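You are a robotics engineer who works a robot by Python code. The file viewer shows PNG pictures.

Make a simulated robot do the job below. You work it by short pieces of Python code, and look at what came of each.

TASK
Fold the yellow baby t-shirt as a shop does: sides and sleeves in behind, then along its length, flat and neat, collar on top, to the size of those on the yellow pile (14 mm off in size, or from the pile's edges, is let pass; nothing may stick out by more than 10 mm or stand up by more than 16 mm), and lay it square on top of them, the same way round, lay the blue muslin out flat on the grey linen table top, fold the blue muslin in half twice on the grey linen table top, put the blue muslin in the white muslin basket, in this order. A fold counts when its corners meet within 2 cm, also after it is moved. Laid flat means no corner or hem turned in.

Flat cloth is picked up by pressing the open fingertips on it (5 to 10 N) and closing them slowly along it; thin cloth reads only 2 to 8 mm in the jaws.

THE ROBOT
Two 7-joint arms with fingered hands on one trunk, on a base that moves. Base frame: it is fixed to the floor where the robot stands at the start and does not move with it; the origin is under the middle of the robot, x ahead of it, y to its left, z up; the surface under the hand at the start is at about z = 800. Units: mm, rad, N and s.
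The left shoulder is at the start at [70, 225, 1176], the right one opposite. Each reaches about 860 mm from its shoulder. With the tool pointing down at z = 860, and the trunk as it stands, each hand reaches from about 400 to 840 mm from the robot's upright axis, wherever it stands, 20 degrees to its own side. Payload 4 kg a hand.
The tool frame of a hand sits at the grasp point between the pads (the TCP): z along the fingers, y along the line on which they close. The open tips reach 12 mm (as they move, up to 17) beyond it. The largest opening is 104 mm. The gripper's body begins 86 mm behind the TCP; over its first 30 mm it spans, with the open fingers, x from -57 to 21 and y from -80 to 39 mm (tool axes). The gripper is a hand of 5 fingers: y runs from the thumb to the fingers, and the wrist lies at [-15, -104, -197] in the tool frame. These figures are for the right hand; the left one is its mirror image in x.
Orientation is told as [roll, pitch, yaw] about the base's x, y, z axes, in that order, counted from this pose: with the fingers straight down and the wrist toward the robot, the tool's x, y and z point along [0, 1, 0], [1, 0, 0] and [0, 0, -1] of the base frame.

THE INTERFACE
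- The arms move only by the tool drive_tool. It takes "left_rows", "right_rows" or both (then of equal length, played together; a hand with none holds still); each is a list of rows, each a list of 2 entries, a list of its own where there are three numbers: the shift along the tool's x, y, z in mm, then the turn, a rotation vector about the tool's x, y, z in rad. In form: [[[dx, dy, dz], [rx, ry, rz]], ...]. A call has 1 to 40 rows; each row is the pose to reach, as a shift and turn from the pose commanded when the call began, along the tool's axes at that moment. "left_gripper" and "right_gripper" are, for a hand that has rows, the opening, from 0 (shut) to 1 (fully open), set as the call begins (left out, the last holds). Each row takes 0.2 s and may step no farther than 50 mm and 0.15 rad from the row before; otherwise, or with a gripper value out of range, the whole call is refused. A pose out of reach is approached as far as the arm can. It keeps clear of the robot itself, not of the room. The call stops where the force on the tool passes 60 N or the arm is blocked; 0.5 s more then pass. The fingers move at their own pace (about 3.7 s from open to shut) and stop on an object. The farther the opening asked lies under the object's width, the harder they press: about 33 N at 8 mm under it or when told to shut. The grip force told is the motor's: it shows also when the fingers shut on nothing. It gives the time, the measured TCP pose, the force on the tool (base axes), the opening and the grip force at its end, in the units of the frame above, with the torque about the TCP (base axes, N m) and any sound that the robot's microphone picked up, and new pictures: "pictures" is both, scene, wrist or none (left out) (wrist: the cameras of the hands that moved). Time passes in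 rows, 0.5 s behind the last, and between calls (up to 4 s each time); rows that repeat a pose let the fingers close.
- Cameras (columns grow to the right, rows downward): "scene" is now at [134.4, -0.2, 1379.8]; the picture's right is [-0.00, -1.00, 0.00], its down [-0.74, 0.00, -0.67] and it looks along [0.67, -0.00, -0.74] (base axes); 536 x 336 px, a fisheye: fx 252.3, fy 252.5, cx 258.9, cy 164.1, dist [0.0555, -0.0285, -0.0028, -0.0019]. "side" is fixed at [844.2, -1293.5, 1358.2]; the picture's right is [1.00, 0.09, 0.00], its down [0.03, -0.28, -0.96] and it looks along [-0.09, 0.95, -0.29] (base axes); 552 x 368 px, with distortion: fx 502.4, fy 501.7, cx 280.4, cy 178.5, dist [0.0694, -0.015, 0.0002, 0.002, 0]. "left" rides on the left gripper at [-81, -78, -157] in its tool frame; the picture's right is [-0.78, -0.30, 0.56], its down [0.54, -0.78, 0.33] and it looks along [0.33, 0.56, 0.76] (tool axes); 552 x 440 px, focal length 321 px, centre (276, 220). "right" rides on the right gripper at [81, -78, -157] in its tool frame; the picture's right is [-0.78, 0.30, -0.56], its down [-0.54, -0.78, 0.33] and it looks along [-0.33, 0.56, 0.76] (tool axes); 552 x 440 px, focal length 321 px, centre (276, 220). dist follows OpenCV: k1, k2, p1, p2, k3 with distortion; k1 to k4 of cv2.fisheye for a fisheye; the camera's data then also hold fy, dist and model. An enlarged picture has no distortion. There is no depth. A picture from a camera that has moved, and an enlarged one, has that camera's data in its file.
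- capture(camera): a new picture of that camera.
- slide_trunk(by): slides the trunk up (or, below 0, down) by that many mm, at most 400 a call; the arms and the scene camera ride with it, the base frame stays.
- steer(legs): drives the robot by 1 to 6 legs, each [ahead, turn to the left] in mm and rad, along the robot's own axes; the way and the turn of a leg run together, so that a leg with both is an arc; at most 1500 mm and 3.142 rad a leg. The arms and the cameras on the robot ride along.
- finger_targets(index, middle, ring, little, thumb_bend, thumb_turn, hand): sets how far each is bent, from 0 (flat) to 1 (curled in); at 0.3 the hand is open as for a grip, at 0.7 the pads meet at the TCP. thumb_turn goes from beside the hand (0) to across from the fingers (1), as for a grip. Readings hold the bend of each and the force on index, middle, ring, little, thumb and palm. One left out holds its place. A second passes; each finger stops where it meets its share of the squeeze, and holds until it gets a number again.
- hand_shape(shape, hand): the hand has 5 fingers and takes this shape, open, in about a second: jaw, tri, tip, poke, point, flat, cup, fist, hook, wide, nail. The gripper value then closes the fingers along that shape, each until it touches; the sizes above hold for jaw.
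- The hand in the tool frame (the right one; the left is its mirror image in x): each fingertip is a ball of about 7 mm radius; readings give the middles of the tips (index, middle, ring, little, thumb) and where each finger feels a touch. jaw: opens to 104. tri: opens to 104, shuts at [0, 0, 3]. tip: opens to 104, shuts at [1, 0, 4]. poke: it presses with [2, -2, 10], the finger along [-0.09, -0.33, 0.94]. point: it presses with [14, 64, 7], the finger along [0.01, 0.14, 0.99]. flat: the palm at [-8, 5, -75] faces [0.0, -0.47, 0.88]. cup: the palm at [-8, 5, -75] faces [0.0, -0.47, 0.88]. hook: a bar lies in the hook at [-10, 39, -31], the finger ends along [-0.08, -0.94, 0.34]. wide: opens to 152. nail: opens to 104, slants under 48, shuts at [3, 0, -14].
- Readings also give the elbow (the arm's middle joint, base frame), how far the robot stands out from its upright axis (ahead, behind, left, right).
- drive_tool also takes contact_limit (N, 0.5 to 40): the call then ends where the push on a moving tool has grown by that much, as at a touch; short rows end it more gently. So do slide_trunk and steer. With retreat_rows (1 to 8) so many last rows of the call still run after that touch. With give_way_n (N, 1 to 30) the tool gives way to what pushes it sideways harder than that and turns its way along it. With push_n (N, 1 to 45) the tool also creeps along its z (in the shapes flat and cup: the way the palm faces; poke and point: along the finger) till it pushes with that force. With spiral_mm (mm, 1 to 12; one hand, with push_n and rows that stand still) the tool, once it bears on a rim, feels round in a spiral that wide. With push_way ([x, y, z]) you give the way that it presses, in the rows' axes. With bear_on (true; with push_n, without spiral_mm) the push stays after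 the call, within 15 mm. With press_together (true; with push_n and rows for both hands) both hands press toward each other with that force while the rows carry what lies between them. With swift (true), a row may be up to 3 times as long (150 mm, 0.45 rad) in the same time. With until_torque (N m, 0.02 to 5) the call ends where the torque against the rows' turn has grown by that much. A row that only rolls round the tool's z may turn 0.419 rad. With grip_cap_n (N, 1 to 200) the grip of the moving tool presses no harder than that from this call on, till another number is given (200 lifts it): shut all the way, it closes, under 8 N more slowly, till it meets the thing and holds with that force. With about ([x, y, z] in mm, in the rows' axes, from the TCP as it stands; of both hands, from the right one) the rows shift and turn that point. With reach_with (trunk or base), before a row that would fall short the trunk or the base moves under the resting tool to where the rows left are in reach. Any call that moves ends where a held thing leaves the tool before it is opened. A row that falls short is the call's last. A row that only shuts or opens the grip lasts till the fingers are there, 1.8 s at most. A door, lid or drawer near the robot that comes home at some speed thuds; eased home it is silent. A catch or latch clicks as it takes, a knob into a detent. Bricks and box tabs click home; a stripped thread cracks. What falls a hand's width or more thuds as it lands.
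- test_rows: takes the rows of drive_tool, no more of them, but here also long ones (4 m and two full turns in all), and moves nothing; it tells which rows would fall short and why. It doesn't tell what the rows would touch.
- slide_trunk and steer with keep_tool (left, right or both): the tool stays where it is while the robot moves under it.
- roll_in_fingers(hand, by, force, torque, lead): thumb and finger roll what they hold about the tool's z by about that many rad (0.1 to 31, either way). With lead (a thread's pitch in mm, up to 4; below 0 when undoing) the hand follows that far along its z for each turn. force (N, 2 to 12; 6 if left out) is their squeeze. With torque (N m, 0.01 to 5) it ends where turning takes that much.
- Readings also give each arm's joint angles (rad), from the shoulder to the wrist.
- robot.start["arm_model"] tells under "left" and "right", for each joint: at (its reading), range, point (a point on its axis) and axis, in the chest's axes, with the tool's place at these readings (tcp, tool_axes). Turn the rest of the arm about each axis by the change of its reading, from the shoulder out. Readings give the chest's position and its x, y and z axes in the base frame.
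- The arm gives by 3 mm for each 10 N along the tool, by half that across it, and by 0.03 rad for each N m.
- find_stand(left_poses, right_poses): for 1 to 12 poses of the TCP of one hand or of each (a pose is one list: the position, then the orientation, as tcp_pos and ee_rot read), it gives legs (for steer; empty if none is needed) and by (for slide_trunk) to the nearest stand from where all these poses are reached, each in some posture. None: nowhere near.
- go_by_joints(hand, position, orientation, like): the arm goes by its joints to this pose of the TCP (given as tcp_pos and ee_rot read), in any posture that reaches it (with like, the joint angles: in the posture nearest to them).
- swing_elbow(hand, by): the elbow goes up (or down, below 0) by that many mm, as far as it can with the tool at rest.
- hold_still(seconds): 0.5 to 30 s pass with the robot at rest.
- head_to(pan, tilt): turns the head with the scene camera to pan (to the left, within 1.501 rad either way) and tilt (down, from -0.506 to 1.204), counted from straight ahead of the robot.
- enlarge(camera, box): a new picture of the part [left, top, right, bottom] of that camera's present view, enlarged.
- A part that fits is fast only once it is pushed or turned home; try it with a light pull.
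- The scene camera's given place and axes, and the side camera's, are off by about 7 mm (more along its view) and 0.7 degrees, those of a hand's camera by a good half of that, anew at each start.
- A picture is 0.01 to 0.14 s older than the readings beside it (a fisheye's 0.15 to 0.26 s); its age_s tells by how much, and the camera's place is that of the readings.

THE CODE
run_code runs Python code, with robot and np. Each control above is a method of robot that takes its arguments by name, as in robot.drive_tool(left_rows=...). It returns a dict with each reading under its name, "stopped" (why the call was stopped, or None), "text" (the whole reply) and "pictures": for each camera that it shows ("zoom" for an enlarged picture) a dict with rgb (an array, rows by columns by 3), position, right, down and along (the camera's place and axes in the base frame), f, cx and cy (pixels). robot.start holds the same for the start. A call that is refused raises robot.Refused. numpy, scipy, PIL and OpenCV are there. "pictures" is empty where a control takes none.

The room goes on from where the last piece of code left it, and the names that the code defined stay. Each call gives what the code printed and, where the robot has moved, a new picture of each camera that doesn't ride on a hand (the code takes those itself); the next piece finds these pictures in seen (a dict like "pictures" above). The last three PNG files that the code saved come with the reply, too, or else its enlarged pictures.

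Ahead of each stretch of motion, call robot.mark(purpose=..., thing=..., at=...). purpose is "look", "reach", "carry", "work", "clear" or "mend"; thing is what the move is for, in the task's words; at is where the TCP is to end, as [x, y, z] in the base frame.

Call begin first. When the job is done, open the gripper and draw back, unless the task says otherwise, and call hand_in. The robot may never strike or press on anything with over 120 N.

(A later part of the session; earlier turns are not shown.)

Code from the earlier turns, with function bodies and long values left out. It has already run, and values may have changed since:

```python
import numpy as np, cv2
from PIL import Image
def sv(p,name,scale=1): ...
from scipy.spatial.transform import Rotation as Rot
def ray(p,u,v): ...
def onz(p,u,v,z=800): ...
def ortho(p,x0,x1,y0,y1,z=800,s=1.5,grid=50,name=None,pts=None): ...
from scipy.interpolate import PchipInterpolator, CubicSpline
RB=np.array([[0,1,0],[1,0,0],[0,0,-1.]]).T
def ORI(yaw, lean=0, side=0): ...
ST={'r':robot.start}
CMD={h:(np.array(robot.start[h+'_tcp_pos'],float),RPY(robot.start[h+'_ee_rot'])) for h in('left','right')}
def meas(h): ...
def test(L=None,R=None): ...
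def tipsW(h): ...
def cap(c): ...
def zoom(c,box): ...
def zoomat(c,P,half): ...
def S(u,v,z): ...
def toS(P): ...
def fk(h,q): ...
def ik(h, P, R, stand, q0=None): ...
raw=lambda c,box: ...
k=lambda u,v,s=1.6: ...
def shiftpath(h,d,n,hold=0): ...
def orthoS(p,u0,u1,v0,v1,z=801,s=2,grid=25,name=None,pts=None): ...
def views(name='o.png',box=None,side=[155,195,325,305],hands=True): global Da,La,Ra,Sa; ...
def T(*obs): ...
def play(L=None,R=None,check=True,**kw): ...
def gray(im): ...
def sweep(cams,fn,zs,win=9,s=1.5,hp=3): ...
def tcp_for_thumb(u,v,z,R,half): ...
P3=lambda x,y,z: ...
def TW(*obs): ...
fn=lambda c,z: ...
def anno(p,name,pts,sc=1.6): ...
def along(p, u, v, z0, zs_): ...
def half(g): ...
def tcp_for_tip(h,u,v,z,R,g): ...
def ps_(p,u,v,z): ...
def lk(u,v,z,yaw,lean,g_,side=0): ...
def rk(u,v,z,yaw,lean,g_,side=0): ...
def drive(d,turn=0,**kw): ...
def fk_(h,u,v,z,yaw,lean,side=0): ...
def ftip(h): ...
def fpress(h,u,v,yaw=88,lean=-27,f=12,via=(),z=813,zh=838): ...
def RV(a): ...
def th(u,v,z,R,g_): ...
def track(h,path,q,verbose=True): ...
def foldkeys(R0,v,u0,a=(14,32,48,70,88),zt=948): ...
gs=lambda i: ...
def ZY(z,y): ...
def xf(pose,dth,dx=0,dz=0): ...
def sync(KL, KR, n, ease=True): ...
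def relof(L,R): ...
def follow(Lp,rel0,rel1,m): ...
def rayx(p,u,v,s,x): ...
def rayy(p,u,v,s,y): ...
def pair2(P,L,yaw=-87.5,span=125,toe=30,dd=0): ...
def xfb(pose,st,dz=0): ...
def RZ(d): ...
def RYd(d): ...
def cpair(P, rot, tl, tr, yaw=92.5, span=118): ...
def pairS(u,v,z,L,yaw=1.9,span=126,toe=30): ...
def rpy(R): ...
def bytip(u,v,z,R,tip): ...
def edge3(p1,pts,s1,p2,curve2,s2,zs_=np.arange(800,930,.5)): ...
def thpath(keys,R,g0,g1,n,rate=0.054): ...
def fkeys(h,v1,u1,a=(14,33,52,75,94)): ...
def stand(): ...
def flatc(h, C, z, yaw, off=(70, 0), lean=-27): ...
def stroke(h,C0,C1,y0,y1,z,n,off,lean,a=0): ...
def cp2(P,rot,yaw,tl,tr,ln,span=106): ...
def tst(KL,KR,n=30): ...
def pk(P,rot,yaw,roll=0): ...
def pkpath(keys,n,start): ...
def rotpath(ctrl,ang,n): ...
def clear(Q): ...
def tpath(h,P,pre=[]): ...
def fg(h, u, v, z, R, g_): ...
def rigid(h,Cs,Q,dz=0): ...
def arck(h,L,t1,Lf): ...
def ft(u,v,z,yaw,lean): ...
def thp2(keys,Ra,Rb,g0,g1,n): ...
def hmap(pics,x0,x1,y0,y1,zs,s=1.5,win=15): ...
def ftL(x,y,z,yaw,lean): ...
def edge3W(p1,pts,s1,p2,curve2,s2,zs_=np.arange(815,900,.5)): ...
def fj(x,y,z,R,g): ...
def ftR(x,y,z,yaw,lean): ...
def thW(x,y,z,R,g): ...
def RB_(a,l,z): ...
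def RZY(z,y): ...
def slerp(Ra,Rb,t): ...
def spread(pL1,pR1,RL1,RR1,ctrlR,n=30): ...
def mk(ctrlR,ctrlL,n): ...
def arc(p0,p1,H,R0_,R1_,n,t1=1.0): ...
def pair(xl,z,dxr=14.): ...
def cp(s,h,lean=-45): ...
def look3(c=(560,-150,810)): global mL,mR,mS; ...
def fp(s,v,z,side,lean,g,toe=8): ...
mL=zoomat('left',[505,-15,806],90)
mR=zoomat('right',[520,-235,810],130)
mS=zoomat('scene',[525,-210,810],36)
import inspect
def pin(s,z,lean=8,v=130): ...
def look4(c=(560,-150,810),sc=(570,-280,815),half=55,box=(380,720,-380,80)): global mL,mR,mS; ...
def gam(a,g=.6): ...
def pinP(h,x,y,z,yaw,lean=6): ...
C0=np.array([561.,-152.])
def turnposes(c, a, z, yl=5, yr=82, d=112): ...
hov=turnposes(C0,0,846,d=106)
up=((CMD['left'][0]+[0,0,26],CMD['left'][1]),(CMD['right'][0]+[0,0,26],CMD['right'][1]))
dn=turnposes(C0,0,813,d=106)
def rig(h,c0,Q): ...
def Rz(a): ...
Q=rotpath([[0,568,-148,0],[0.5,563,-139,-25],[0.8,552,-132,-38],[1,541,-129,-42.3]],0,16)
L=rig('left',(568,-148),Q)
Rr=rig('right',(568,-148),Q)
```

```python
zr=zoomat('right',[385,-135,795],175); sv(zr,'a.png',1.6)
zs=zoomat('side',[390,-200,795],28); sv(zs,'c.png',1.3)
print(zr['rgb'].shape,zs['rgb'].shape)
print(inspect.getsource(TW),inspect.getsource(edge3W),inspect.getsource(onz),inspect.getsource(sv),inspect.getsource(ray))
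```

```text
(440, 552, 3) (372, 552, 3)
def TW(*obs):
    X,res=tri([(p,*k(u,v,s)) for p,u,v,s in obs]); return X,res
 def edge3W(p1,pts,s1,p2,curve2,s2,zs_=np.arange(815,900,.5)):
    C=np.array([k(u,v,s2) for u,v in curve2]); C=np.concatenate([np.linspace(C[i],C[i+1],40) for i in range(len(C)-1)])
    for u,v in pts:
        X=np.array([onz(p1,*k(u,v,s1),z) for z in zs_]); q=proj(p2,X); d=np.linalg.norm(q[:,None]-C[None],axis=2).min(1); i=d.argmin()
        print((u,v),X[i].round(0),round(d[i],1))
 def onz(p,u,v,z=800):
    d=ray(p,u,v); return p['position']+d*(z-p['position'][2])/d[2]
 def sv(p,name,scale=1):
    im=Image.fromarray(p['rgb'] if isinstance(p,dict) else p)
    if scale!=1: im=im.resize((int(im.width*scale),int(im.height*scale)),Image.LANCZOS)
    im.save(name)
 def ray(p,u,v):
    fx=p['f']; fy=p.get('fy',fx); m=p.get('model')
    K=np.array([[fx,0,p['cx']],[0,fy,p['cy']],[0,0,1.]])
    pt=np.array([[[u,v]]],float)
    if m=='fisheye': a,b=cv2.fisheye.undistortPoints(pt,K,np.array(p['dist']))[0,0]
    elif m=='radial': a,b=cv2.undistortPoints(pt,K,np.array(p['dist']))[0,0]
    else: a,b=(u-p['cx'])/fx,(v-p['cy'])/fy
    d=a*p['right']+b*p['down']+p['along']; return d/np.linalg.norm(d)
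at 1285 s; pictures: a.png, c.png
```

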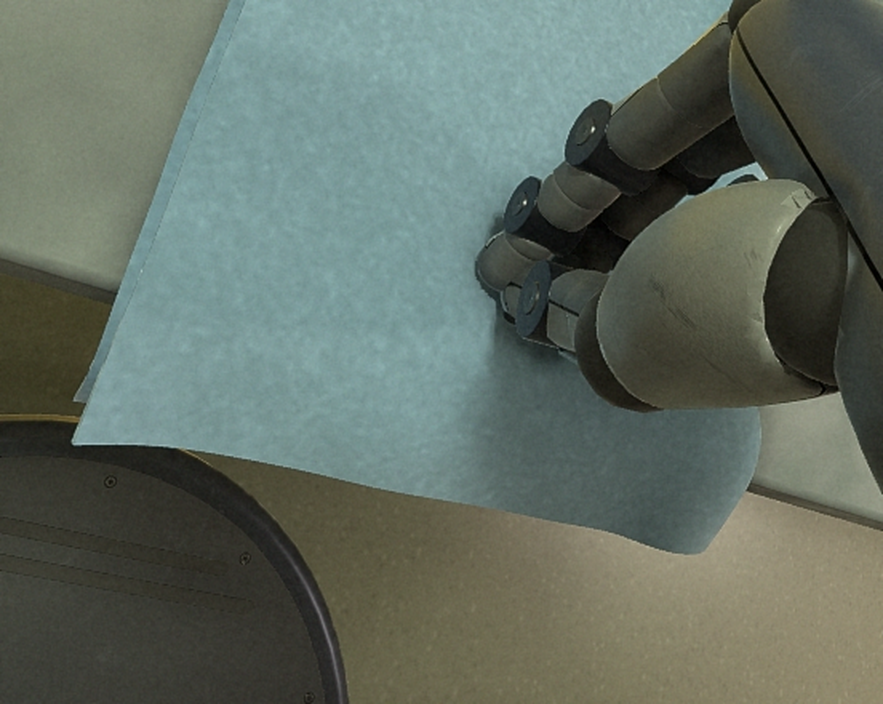

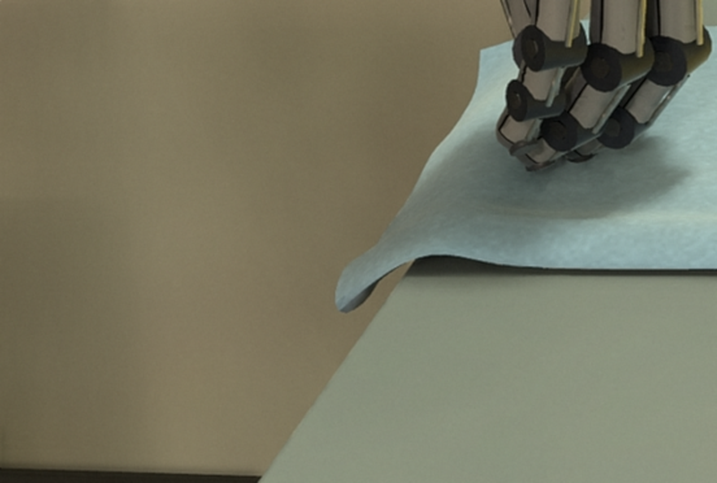

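```python
print('top L corner',TW((zr,72,444,1.6),(zs,481,49,1.3)))
print('fold corner',TW((zr,704,551,1.6),(zs,343,311,1.3)))
for u,v in ((2,259),(112,293),(750,487),(880,524)): print('edge',onz(zr,*k(u,v,1.6),801).round(1))
for z in (800,795,790,785): print(z,'botL',onz(zr,*k(75,401,1.6),z).round(1))
edge3W(zr,[(180,448),(300,472),(450,500),(600,531)],1.6,zs,[(481,49),(476,90),(455,128),(430,156),(405,205),(382,238),(345,265),(335,295)],1.3,np.arange(770,820,.5))
def clampR(h,toe=20,lean=-58): return ORI(2.2+(-toe if h=='left' else toe),lean)
PL=thW(384,-72,800,clampR('left'),0); PR=thW(390,-204,800,clampR('right'),0)
def pose(P): 
    R=P[1]@RB.T; return list(P[0].round(1))+list(Rot.from_matrix(R).as_euler('xyz').round(3))
print(pose(PL),pose(PR), pose(meas('right')), ST['r']['right_ee_rot'])
print(ST['r']['text'])
```

```text
top L corner (array([376.6, -57.8, 791.5]), array([0.2, 0.2]))
fold corner (array([ 391.7, -223.3,  785.6]), array([1.8, 1.8]))
edge [403.4 -32.8 801. ]
edge [403.8 -52.3 801. ]
edge [ 408.6 -223.2  801. ]
edge [ 410.8 -278.1  801. ]
800 botL [383.7 -54.7 800. ]
795 botL [383.7 -54.9 795. ]
790 botL [383.8 -55.1 790. ]
785 botL [383.8 -55.4 785. ]
(180, 448) [381. -78. 784.] 0.1
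(300, 472) [ 382. -105.  784.] 0.4
(450, 500) [ 385. -143.  784.] 0.1
(600, 531) [ 388. -187.  786.] 0.5
[np.float64(386.2), np.float64(-72.7), np.float64(807.4), np.float64(-0.0), np.float64(-1.012), np.float64(-0.311)] [np.float64(392.1), np.float64(-203.1), np.float64(807.4), np.float64(-0.0), np.float64(-1.012), np.float64(0.387)] [np.float64(432.6), np.float64(-133.4), np.float64(813.0), np.float64(0.003), np.float64(0.105), np.float64(-0.14)] [0.003, 0.105, -0.14]
time: 1285.0
left_tcp_pos: [651.6, -122.7, 813.2]
left_ee_rot: [0.002, 0.101, -1.487]
left_ft_force: [2.3, -1.0, 6.9]
left_moment: [0.4, 0.0, 0.01]
left_gripper_width: 0.0
left_grasp_force: 12.0
left_shape: jaw
left_bend: [0.71, 0.71, 0.72, 0.72, 0.7, 1.0]
left_finger forces: [0.1, 0.0, 0.1, 0.0, 0.0, 0.1]
left_fingertips: [[-6.2, 4.0, 3.3], [11.0, 2.9, 3.2], [28.6, 0.1, 0.3], [43.5, 2.5, -11.4], [2.3, -1.0, 1.9]]
left_joint angles: [1.059, 0.314, -1.47, 1.197, 1.51, -0.909, -0.757]
left_elbow: [458.0, 185.0, 1099.0]
right_tcp_pos: [432.6, -133.4, 813.0]
right_ee_rot: [0.003, 0.105, -0.14]
right_ft_force: [1.2, -0.6, 6.1]
right_moment: [0.12, -0.08, 0.08]
right_gripper_width: 0.0
right_grasp_force: 12.2
right_shape: jaw
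right_bend: [0.71, 0.7, 0.72, 0.72, 0.7, 1.0]
right_finger forces: [0.1, 0.0, 0.0, 0.0, 0.0, 0.0]
right_fingertips: [[5.0, 4.1, 4.3], [-11.3, 6.7, 4.1], [-28.1, -0.4, -0.2], [-42.2, 1.9, -11.7], [-2.2, -0.6, 1.3]]
right_joint angles: [0.552, 0.356, -1.506, 2.089, 0.033, -1.81, 1.649]
right_elbow: [353.0, -446.0, 985.0]
left joints allow a turn about the tool's z of: [0.873, -2.793]
right joints allow a turn about the tool's z of: [0.175, -1.745]
trunk travel left (down, up): [-749.0, 191.0]
robot x, y, heading: [110.8, -127.7, 0.016]
stands out: [600.0, 270.0, 380.0, 380.0]
chest position: [111.4, -127.3, 1253.3]
chest axes: [[0.9999, 0.0122, 0.0005], [-0.0122, 0.9999, 0.0], [-0.0005, 0.0, 1.0]]
head pan, tilt: [-0.002, 0.84]
at 1285 s; pictures: none, as the robot has not moved
```

```python
ax2=np.array([-np.sin(np.radians(2.2)),np.cos(np.radians(2.2)),0]); ex2=np.array([np.cos(np.radians(2.2)),np.sin(np.radians(2.2)),0])
def Rf(h,rot,toe=20,lean=-64): return Rot.from_rotvec(ax2*np.radians(rot)).as_matrix()@clampR(h,toe,lean)
G0={'left':np.array([393.,-73,806]),'right':np.array([398.,-207,806])}
def gp(h,d,hh,rot,toe=20,lean=-64):
    R=Rf(h,rot,toe,lean); return (G0[h]+ex2*d+[0,0,hh]-3*R[:,2],R)
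def keysfor(h,toe,lean,endrot):
    R=clampR(h,toe,lean); g=G0[h]
    return [thW(g[0]-55,g[1],765,R,.55),thW(g[0]-2,g[1],765,R,.55),gp(h,0,0,0,toe,lean),gp(h,70,75,20,toe,lean),gp(h,148,140,50,toe,lean),gp(h,225,75,endrot-10,toe,lean),gp(h,298,10,endrot,toe,lean)]
for D in (130,170,210):
  for toe,lean in ((20,-64),(26,-64),(20,-58)):
    sh=lambda K:[(p+[D,0,0],R) for p,R in K]
    l0=(np.array([600,-20,880.]),ORI(-40,-15)); r0=(np.array([480,-230,880.]),ORI(10,-15))
    print(D,toe,lean,tst([l0]+sh(keysfor('left',toe,lean,-lean+20)),[r0]+sh(keysfor('right',toe,lean,-lean+20)),40))
```

```text
130 20 -64 ['left hand would fall short: row 40 (row 40: the arm is stretched; short by 14.0 mm and 0.017 rad; the last pose is in reach with the trunk moved by -50.0 mm; with reach_with the robot looks for a place from which the rows are in r', 'right hand would fall short: row 39, 40 (row 39: the arm is stretched; short by 3.0 mm and 0.0 rad; the last pose is in reach with the trunk moved by -100.0 mm; with reach_with the robot looks for a place from which the rows are i']
130 26 -64 ['left hand would fall short: row 40 (row 40: joint 4 at its end (1 is at the shoulder); short by 16.0 mm and 0.017 rad; the last pose is in reach with the trunk moved by -100.0 mm; with reach_with the robot looks for a place from w', 'right hand would fall short: row 39, 40 (row 39: the arm is stretched; short by 7.0 mm and 0.017 rad; the last pose is in reach with the trunk moved by -100.0 mm; with reach_with the robot looks for a place from which the rows are']
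130 20 -58 ['left hand would fall short: row 40 (row 40: the arm is stretched; short by 14.0 mm and 0.017 rad; the last pose is in reach with the trunk moved by -100.0 mm; with reach_with the robot looks for a place from which the rows are in ', 'right hand would fall short: row 39, 40 (row 39: the arm is stretched; short by 6.0 mm and 0.017 rad; the last pose is in reach with the trunk moved by -100.0 mm; with reach_with the robot looks for a place from which the rows are']
170 20 -64 ['left hand would fall short: row 38, 39, 40 (row 38: the arm is stretched; short by 14.0 mm and 0.017 rad; no clear posture reaches the last pose from here; it does with the base 100.0 mm ahead and 0.0 to the left and the trunk mov', 'right hand would fall short: row 38, 39, 40 (row 38: the arm is stretched; short by 18.0 mm and 0.035 rad; no clear posture reaches the last pose from here; it does with the base 100.0 mm ahead and 0.0 to the left and the trunk mo']
170 26 -64 ['left hand would fall short: row 38, 39, 40 (row 38: the arm is stretched; short by 16.0 mm and 0.035 rad; no clear posture reaches the last pose from here; it does with the base 100.0 mm ahead and 0.0 to the left and the trunk mov', 'right hand would fall short: row 37, 38, 39, 40 (row 37: the arm is stretched; short by 4.0 mm and 0.0 rad; no clear posture reaches the last pose from here; it does with the base 100.0 mm ahead and 0.0 to the left and the trunk m']
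170 20 -58 ['left hand would fall short: row 38, 39, 40 (row 38: the arm is stretched; short by 18.0 mm and 0.035 rad; no clear posture reaches the last pose from here; it does with the base 100.0 mm ahead and 0.0 to the left and the trunk mov', 'right hand would fall short: row 37, 38, 39, 40 (row 37: the arm is stretched; short by 6.0 mm and 0.017 rad; no clear posture reaches the last pose from here; it does with the base 100.0 mm ahead and 0.0 to the left and the trunk']
210 20 -64 ['left hand would fall short: row 36, 37, 38, 39, 40 (row 36: the arm is stretched; short by 10.0 mm and 0.017 rad; no clear posture reaches the last pose from here; it does with the base 200.0 mm ahead and 0.0 to the left; with rea', 'right hand would fall short: row 36, 37, 38, 39, 40 (row 36: the arm is stretched; short by 13.0 mm and 0.017 rad; no clear posture reaches the last pose from here; it does with the base 200.0 mm ahead and 0.0 to the left; with re']
210 26 -64 ['left hand would fall short: row 36, 37, 38, 39, 40 (row 36: the arm is stretched; short by 12.0 mm and 0.017 rad; no clear posture reaches the last pose from here; it does with the base 100.0 mm ahead and 0.0 to the left and the t', 'right hand would fall short: row 36, 37, 38, 39, 40 (row 36: the arm is stretched; short by 17.0 mm and 0.035 rad; no clear posture reaches the last pose from here; it does with the base 200.0 mm ahead and 0.0 to the left; with re']
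210 20 -58 ['left hand would fall short: row 36, 37, 38, 39, 40 (row 36: the arm is stretched; short by 15.0 mm and 0.017 rad; no clear posture reaches the last pose from here; it does with the base 200.0 mm ahead and 0.0 to the left; with rea', 'right hand would fall short: row 36, 37, 38, 39, 40 (row 36: the arm is stretched; short by 19.0 mm and 0.035 rad; no clear posture reaches the last pose from here; it does with the base 200.0 mm ahead and 0.0 to the left; with re']
at 1285 s; pictures: scene, side
```

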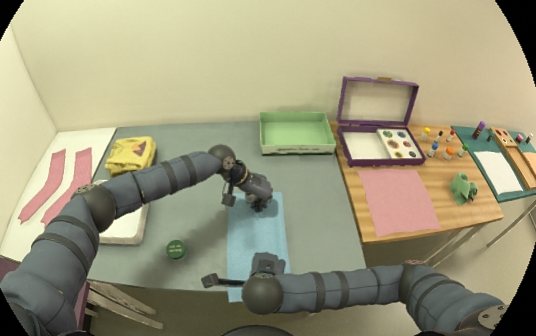

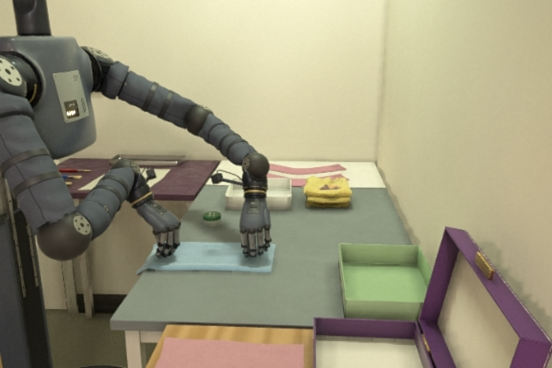

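```python
for D in (0,50,80,100):
  for toe,lean in ((20,-64),(26,-64)):
    sh=lambda K:[(p+[D,0,0],R) for p,R in K]
    l0=(np.array([600,-20,880.]),ORI(-40,-15)); r0=(np.array([480,-230,880.]),ORI(10,-15))
    print(D,toe,lean,[t[:170] for t in tst([l0]+sh(keysfor('left',toe,lean,-lean+20)),[r0]+sh(keysfor('right',toe,lean,-lean+20)),40)])
```

```text
0 20 -64 ['every row is in reach']
0 26 -64 ['every row is in reach']
50 20 -64 ['every row is in reach']
50 26 -64 ['every row is in reach']
80 20 -64 ['every row is in reach']
80 26 -64 ['every row is in reach']
100 20 -64 ['every row is in reach']
100 26 -64 ['every row is in reach']
at 1285 s; pictures: scene, side
```

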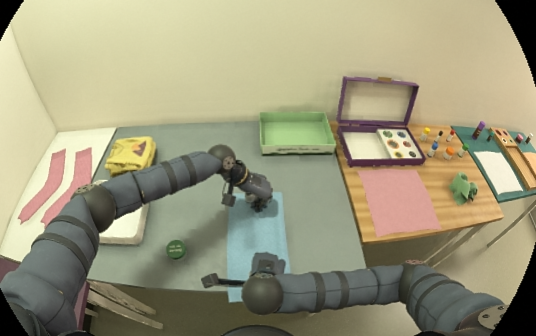

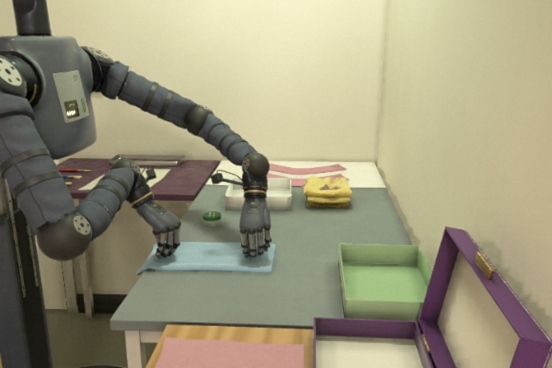

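```python
RL_,RR_=clampR('left'),clampR('right')
KL=[(CMD['left'][0]+[-4,2,32],CMD['left'][1]),(np.array([520,-40,885.]),ORI(-45,-25)),thW(360,-66,845,RL_,.55),thW(348,-74,768,RL_,.55)]
KR=[(CMD['right'][0]+[0,-2,32],CMD['right'][1]),(np.array([420,-200,880.]),ORI(12,-25)),thW(365,-212,845,RR_,.55),thW(353,-208,768,RR_,.55)]
print(tst(KL,KR,28))
robot.mark(purpose='reach',thing='blue muslin',at=KL[-1][0].round().tolist())
pp=sync(KL,KR,28)
r=play(L=pp['L'][:4],R=pp['R'][:4],quiet=True) if False else None
print([ (np.round(p[0][2]),np.round(q[0][2])) for p,q in zip(pp['L'][:6],pp['R'][:6])])
```

```text
['every row is in reach']
[(np.float64(824.0), np.float64(824.0)), (np.float64(837.0), np.float64(838.0)), (np.float64(845.0), np.float64(845.0)), (np.float64(850.0), np.float64(850.0)), (np.float64(856.0), np.float64(854.0)), (np.float64(861.0), np.float64(859.0))]
at 1285 s; pictures: scene, side
```

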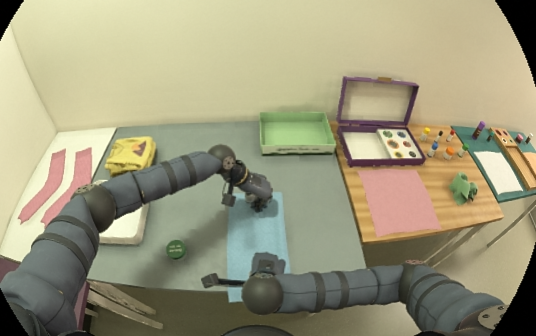

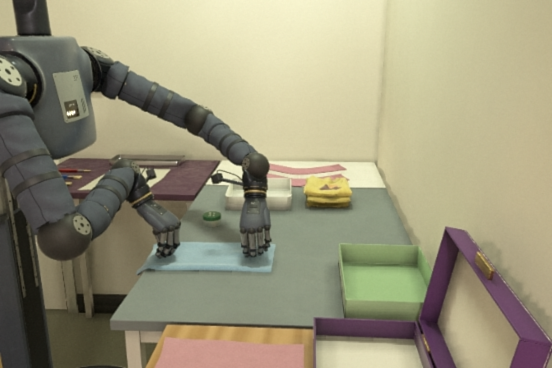

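```python
r=play(**pp,lg=.55,rg=.55)
print(tipsW('left').round(0),tipsW('right').round(0)); print(r['left_joint angles'],r['right_joint angles'],r['chest position'])
def look5(P=(390,-140,795),half=40,box=(330,760,-380,80)):
    global mL,mR,mS,mD
    mL=zoomat('left',tipsW('left')[4]+[20,0,10],130); mR=zoomat('right',tipsW('right')[4]+[20,0,10],130); Image.fromarray(np.hstack([mL['rgb'],mR['rgb']])).save('a.png')
    mD=zoomat('side',list(P),half); sv(mD,'c.png',1.5)
    mS=zoomat('scene',(540,-135,805),100); ortho(mS,*box,803,1.9,50,'b.png')
look5()
```

```text
t 1291.1 stopped None
  left [364.0, -79.2, 799.9] [ 0.   -1.01 -0.31] F [-1.3, -1.3, 2.6] w 55.3 g 0.1 ff [0.0, 0.0, 0.0, 0.1, 0.0, 0.0]
  right [369.0, -201.6, 799.4] [-0.01 -1.01  0.4 ] F [0.3, -1.3, -0.3] w 56.7 g 0.1 ff [0.0, 0.1, 0.0, 0.0, 0.1, 0.1]
[[383. -91. 828.]
 [388. -76. 829.]
 [392. -59. 829.]
 [387. -42. 838.]
 [348. -74. 767.]] [[ 387. -187.  827.]
 [ 393. -204.  827.]
 [ 397. -219.  830.]
 [ 394. -238.  838.]
 [ 353. -208.  767.]]
[-0.864, -0.024, -0.271, 1.717, -0.258, 0.763, -0.021] [0.356, 0.637, -2.105, 1.751, -1.606, -1.644, 2.1] [112.1, -127.4, 1254.3]
at 1291 s; pictures: scene, side, a.png, c.png, b.png
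```

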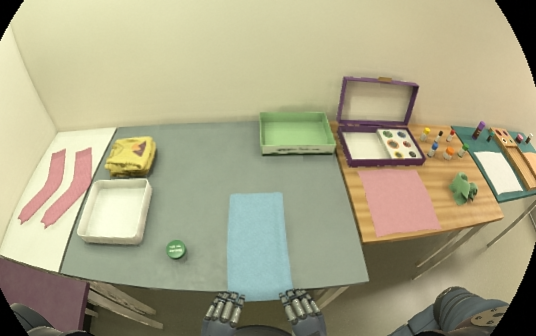

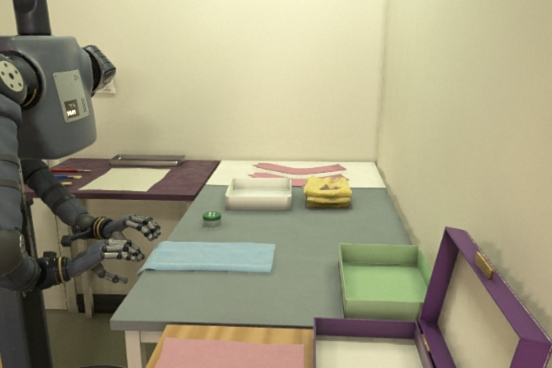

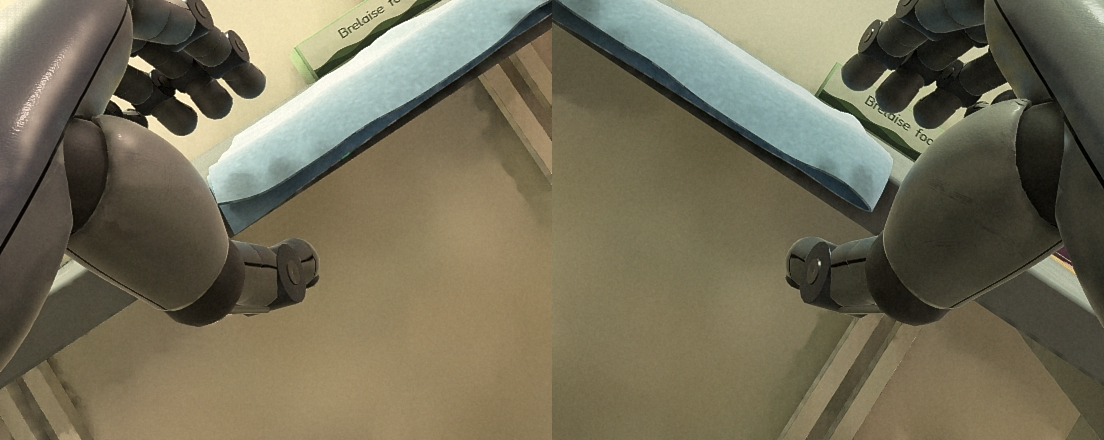

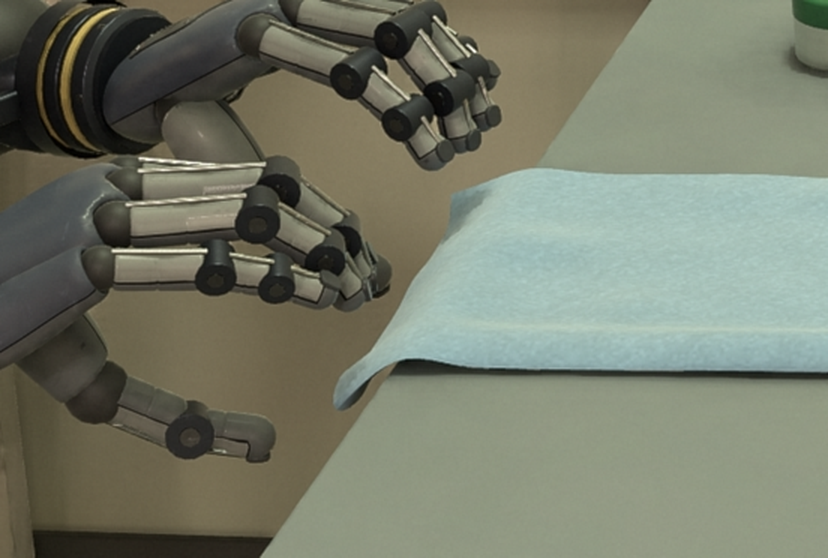

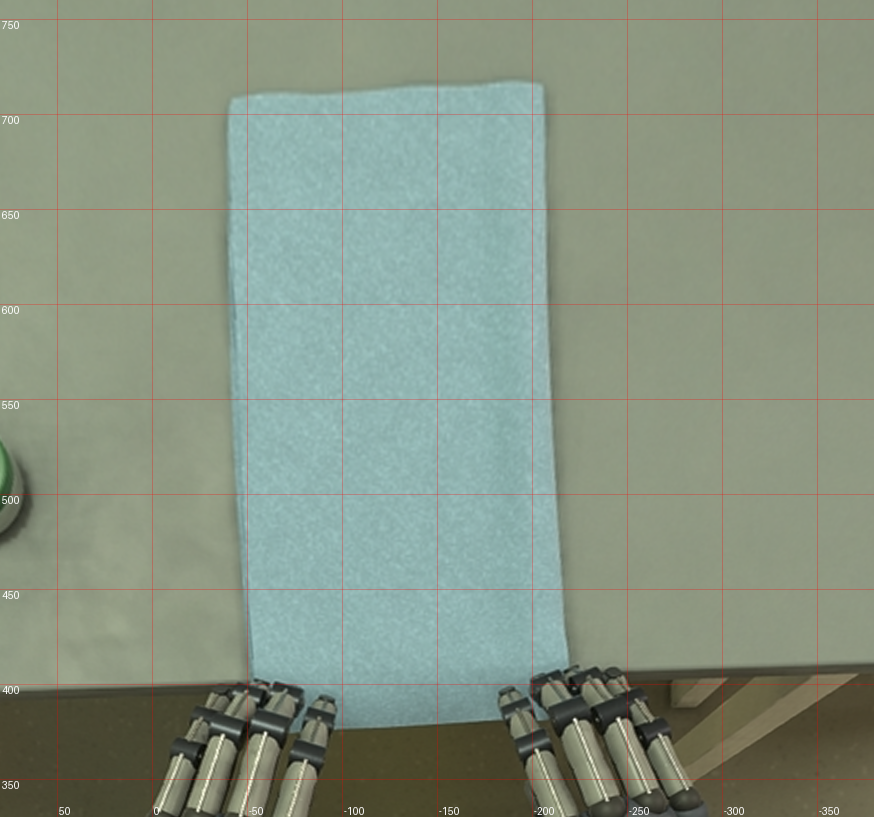

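```python
def onx(p,u,v,x):
    d=ray(p,u,v); return p['position']+d*(x-p['position'][0])/d[0]
for u,v in ((232,234),(262,214),(300,190),(350,157)): print('L low hem',onx(mL,u,v,385).round(0))
for u,v in ((873,211),(850,203),(800,172),(700,105)): print('R low hem',onx(mR,u-552,v,391).round(0))
print('edge L',onx(mL,300,196,404).round(0),'edge R',onx(mR,840-552,212,409).round(0))
print([t[:200] for t in tst(keysfor('left',20,-64,84)[1:],keysfor('right',20,-64,84)[1:],40)])
print(robot.start['arm_model']['right'])
```

```text
L low hem [385. -53. 779.]
L low hem [385. -68. 780.]
L low hem [385. -86. 779.]
L low hem [ 385. -110.  779.]
R low hem [ 391. -222.  786.]
R low hem [ 391. -213.  784.]
R low hem [ 391. -190.  783.]
R low hem [ 391. -142.  783.]
edge L [404. -83. 774.] edge R [ 409. -213.  776.]
['every row is in reach']
{'at': [1.77256, 0.90897, -1.48213, 2.09666, 1.20358, -1.48004, 1.19433], 'range': [[-1.15192, 2.96706], [-0.40143, 2.56563], [-2.56563, 2.56563], [0.03491, 2.51327], [-2.86234, 2.86234], [-2.00713, 2.00713], [-3.00197, 3.00197]], 'point': [[69.8, -155.0, 0.1], [69.8, -225.0, 0.1], [129.4, -303.1, 12.3], [283.5, -473.1, 45.6], [336.0, -388.8, 65.1], [409.4, -193.7, 96.6], [442.5, -193.7, 52.6]], 'axis': [[0.0, -1.0, 0.0], [0.2006, 0.0, -0.9797], [0.602, -0.7889, 0.1233], [-0.2682, -0.0544, 0.9618], [0.3482, 0.9254, 0.1495], [0.742, -0.3695, 0.5593], [0.602, 0.0003, -0.7985]], 'slides': [False, False, False, False, False, False, False], 'tcp': [513.9, -178.6, -100.6], 'tool_axes': [[0.0015, 1.0, 0.0015], [1.0, -0.0015, 0.0003], [0.0003, 0.0015, -1.0]]}
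at 1291 s; pictures: scene, side
```

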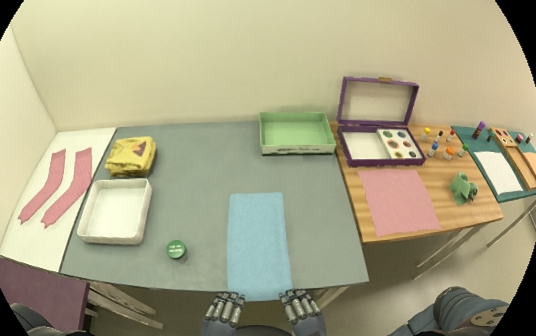

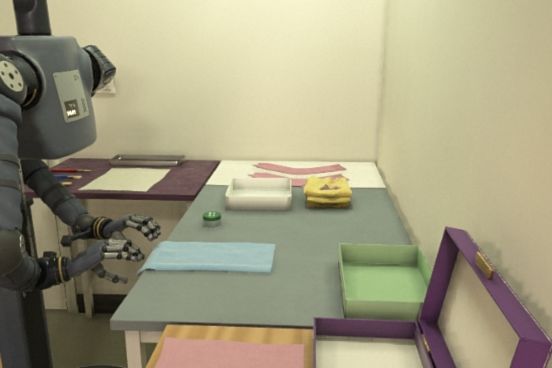

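```python
def thpW(keys,R,g0,g1,n,rate=0.054):
    K=np.array(keys,float); d=np.r_[0,np.cumsum(np.linalg.norm(np.diff(K,axis=0),axis=1)+1e-3)]; f=PchipInterpolator(d/d[-1],K); out=[]
    for i in range(n):
        gg=max(g1,g0-rate*(i+1)) if g1<g0 else min(g1,g0+rate*(i+1))
        out.append(thW(*f(min(1,(i+1)/n)),R,gg))
    return out
robot.mark(purpose='reach',thing='blue muslin',at=[394,-74,812])
r=play(L=thpW([(348,-74,768),(375,-72,764),(391,-72,765)],RL_,.55,.55,5),R=thpW([(353,-208,768),(380,-208,766),(396,-208,767)],RR_,.55,.55,5),quiet=True)
r=play(L=thpW([(391,-72,765),(391,-72,782),(388,-72,798)],RL_,.55,.22,8),R=thpW([(396,-208,767),(396,-208,783),(393,-208,798)],RR_,.55,.22,8),lg=.22,rg=.22)
print(tipsW('left').round(0),tipsW('right').round(0))
look5()
```

```text
t 1294.7 stopped None
  left [395.0, -74.8, 815.5] [ 0.   -1.01 -0.32] F [-1.5, -1.6, 1.4] w 23.8 g 0.2 ff [0.0, 0.0, 0.0, 0.0, 0.0, 0.0]
  right [400.2, -204.9, 814.7] [-0.01 -1.    0.4 ] F [-1.8, -1.5, -1.1] w 24.1 g 0.0 ff [0.0, 0.1, 0.0, 0.0, 0.0, 0.1]
[[406. -85. 828.]
 [412. -68. 830.]
 [413. -51. 831.]
 [409. -34. 839.]
 [387. -72. 797.]] [[ 409. -195.  829.]
 [ 417. -210.  829.]
 [ 420. -226.  830.]
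 [ 417. -244.  839.]
 [ 394. -208.  797.]]
at 1295 s; pictures: scene, side, a.png, c.png, b.png
```

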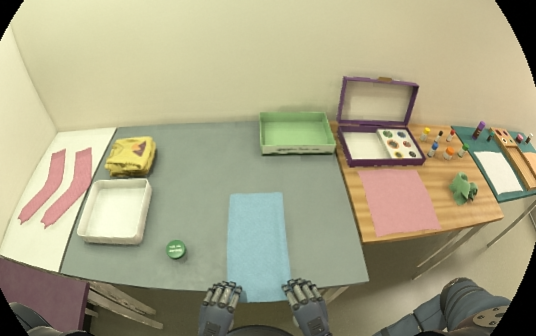

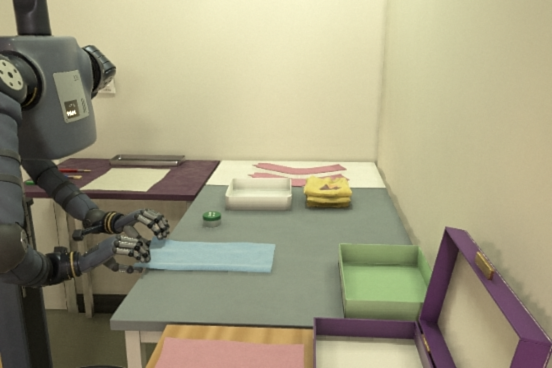

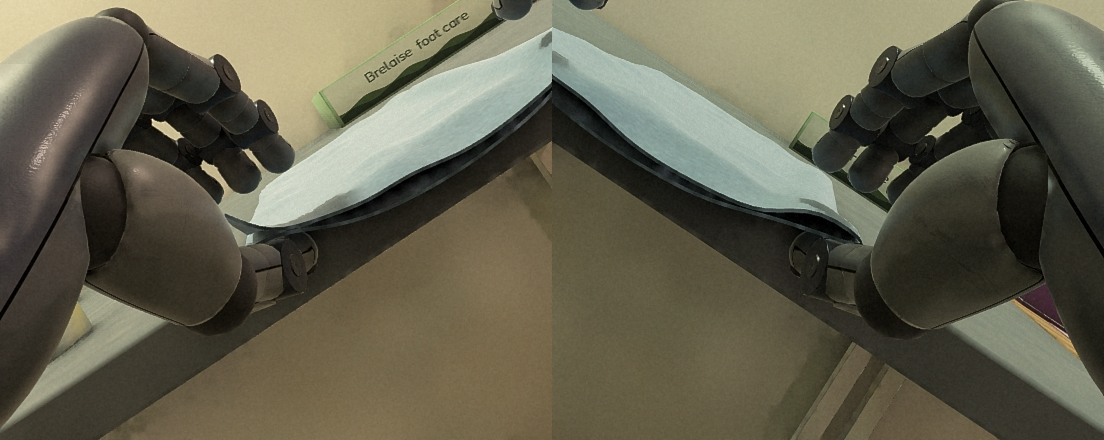

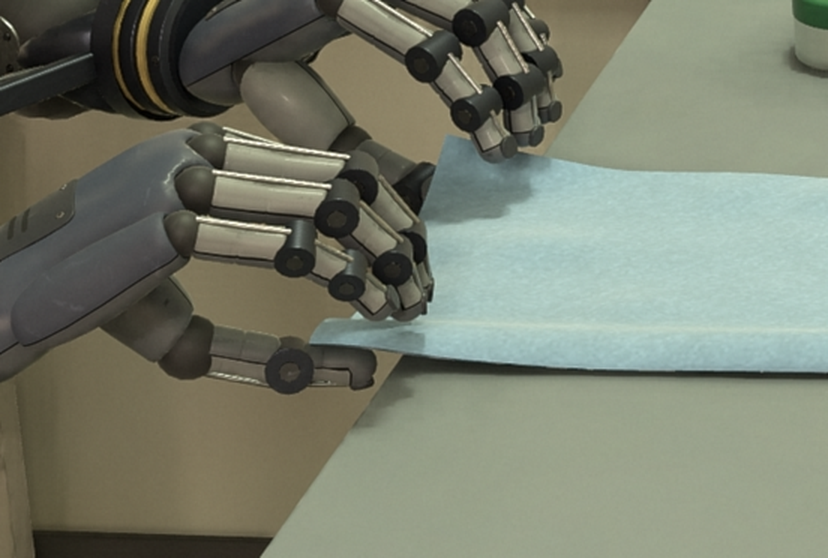

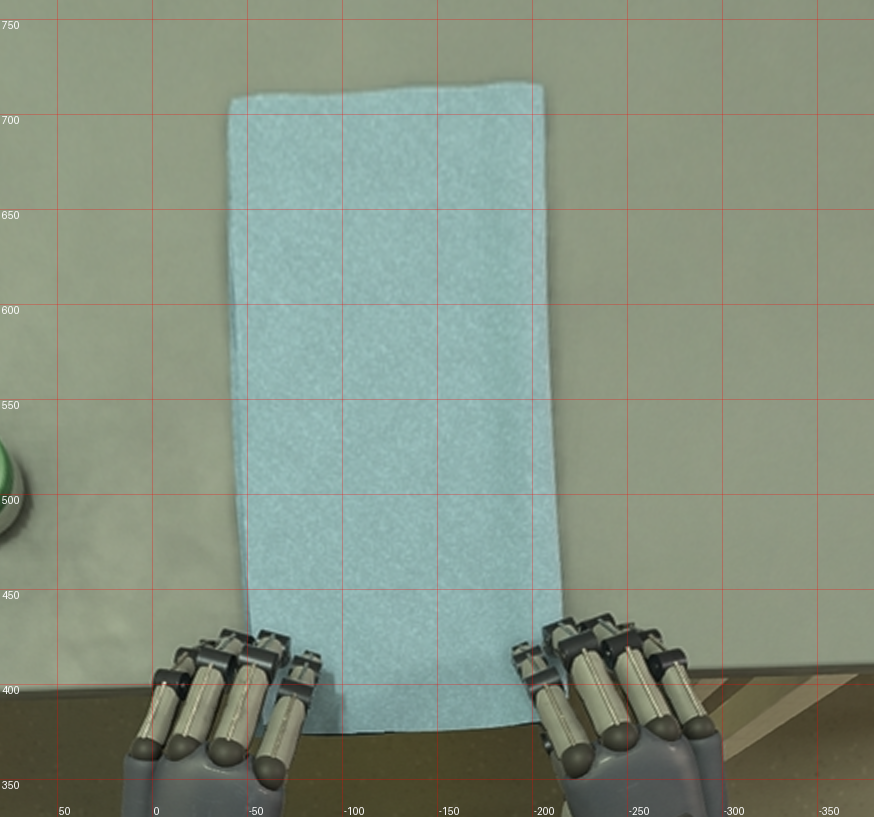

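```python
robot.mark(purpose='work',thing='blue muslin',at=[392,-73,811])
r=play(L=thpW([(388,-72,798),(388.5,-72,802),(389,-72,804),(389,-72,804.1)],RL_,.22,.02,8),R=thpW([(393,-208,798),(393.5,-208,802),(394,-208,804),(394,-208,804.1)],RR_,.22,.02,8),lg=0,rg=0,grip_cap_n=12)
print(tipsW('left').round(0),tipsW('right').round(0),r['left_bend'],r['right_bend'])
look5()
```

```text
t 1296.8 stopped None
  left [391.3, -73.2, 812.5] [ 0.   -1.01 -0.32] F [-1.9, -0.8, 3.1] w 0.0 g 12.0 ff [0.0, 0.1, 0.0, 0.1, 0.0, 0.0]
  right [395.6, -207.2, 812.0] [-0.01 -1.01  0.4 ] F [0.4, -1.3, 1.1] w 0.0 g 11.8 ff [0.0, 0.0, 0.0, 0.0, 0.0, 0.0]
[[394. -81. 812.]
 [401. -64. 812.]
 [401. -46. 812.]
 [396. -30. 820.]
 [388. -72. 801.]] [[ 398. -198.  813.]
 [ 407. -214.  812.]
 [ 406. -234.  812.]
 [ 404. -250.  821.]
 [ 393. -207.  800.]] [0.7, 0.7, 0.72, 0.72, 0.7, 1.0] [0.68, 0.7, 0.72, 0.72, 0.7, 1.0]
at 1297 s; pictures: scene, side, a.png, c.png, b.png
```

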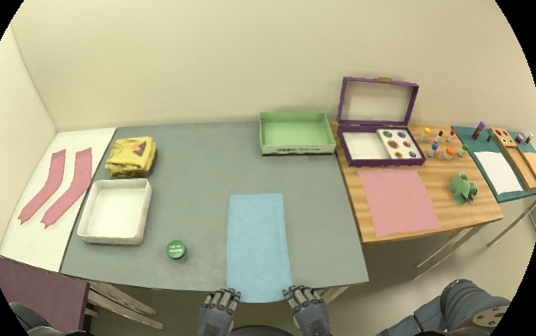

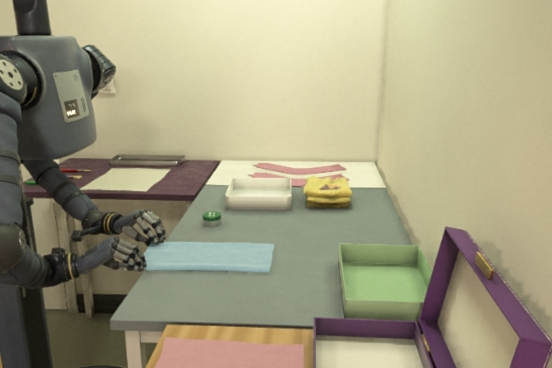

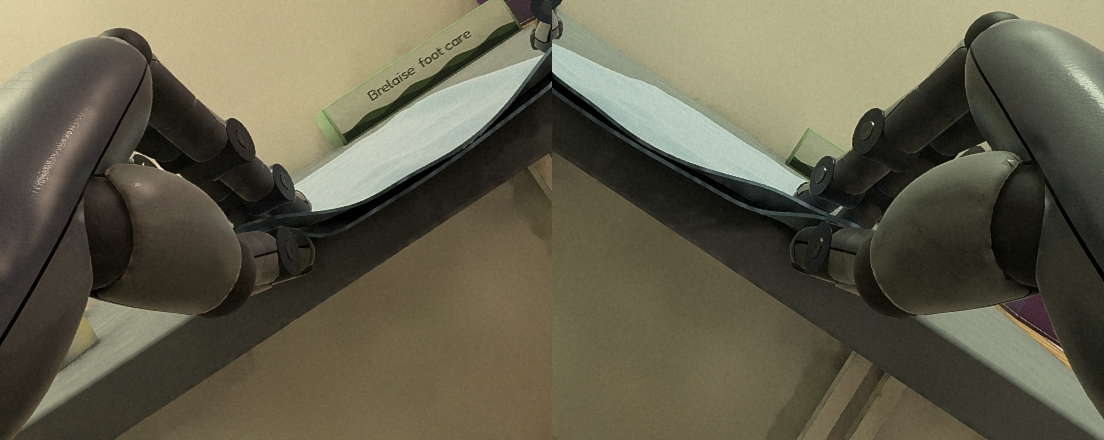

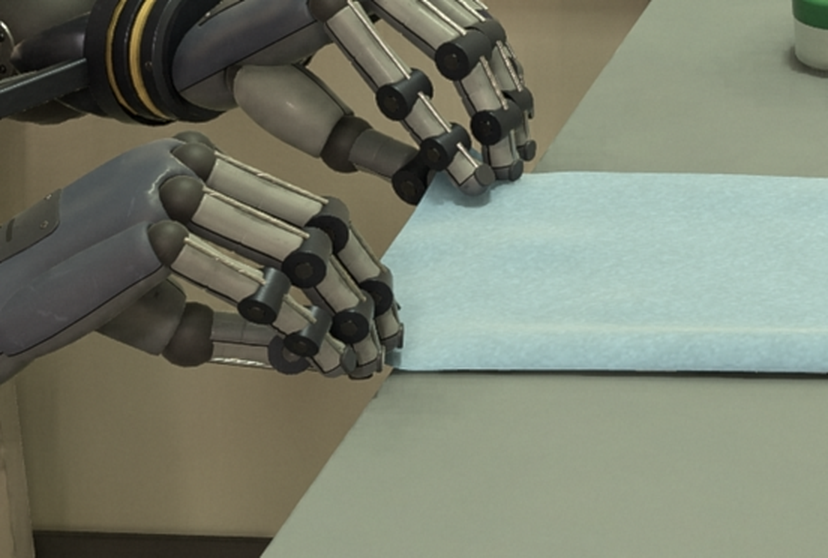

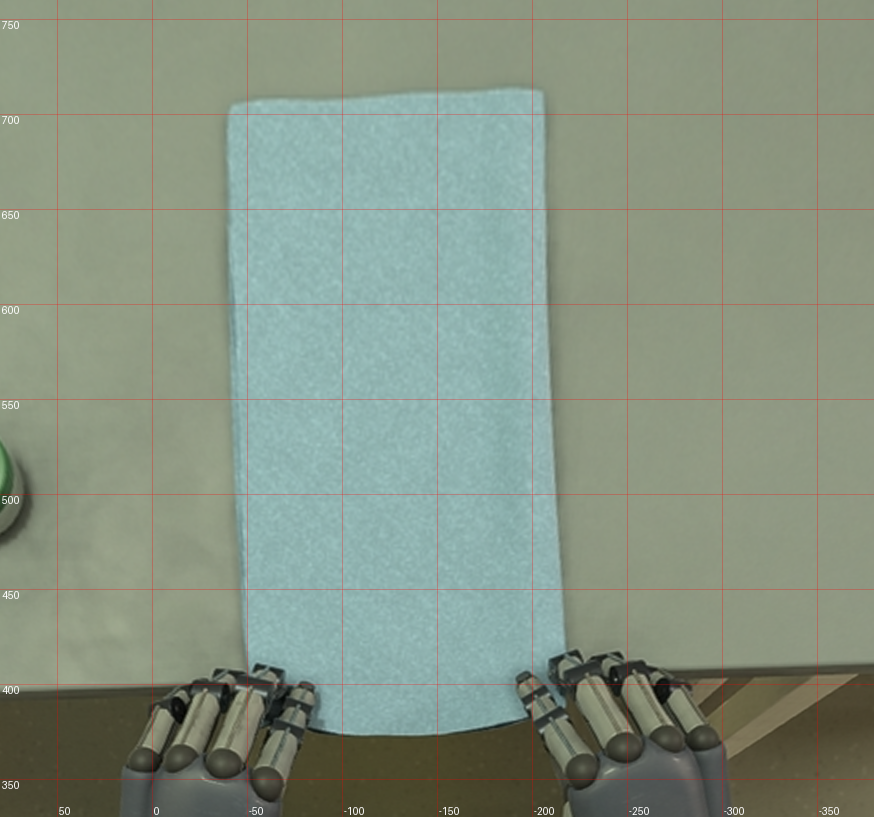

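```python
G0={h:CMD[h][0]+3*CMD[h][1][:,2] for h in('left','right')}; print(G0)
ex2=np.array([np.cos(np.radians(2.8)),np.sin(np.radians(2.8)),0])
def gq(d,hh,rot): return gp('left',d,hh-5,rot),gp('right',d,hh-5,rot)   # hh above z 806
up=[gq(3,25,10),gq(30,58,30),gq(80,104,50),gq(140,160,63)]
dn=[gq(200,102,70),gq(250,52,84),gq(280,22,94)]
print([t[:200] for t in tst([a for a,b in up+dn],[b for a,b in up+dn],40)])
robot.mark(purpose='work',thing='blue muslin',at=up[-1][0][0].round().tolist())
r=play(**sync([a for a,b in up],[b for a,b in up],18))
look5(P=(600,-170,850),half=65)
```

```text
{'left': array([394.1163231 , -73.64267164, 810.81241148]), 'right': array([ 398.97521986, -205.96965039,  810.81241148])}
['every row is in reach']
t 1300.9 stopped None
  left [533.9, -67.0, 967.8] [-0.31 -0.04 -0.11] F [0.6, -0.1, -0.3] w 0.0 g 11.8 ff [0.0, 0.0, 0.0, 0.0, 0.0, 0.0]
  right [538.6, -199.6, 967.5] [ 0.3  -0.04  0.19] F [0.6, -0.9, -1.0] w 0.0 g 11.8 ff [0.1, 0.0, 0.0, 0.1, 0.0, 0.0]
at 1301 s; pictures: scene, side, a.png, c.png, b.png
```

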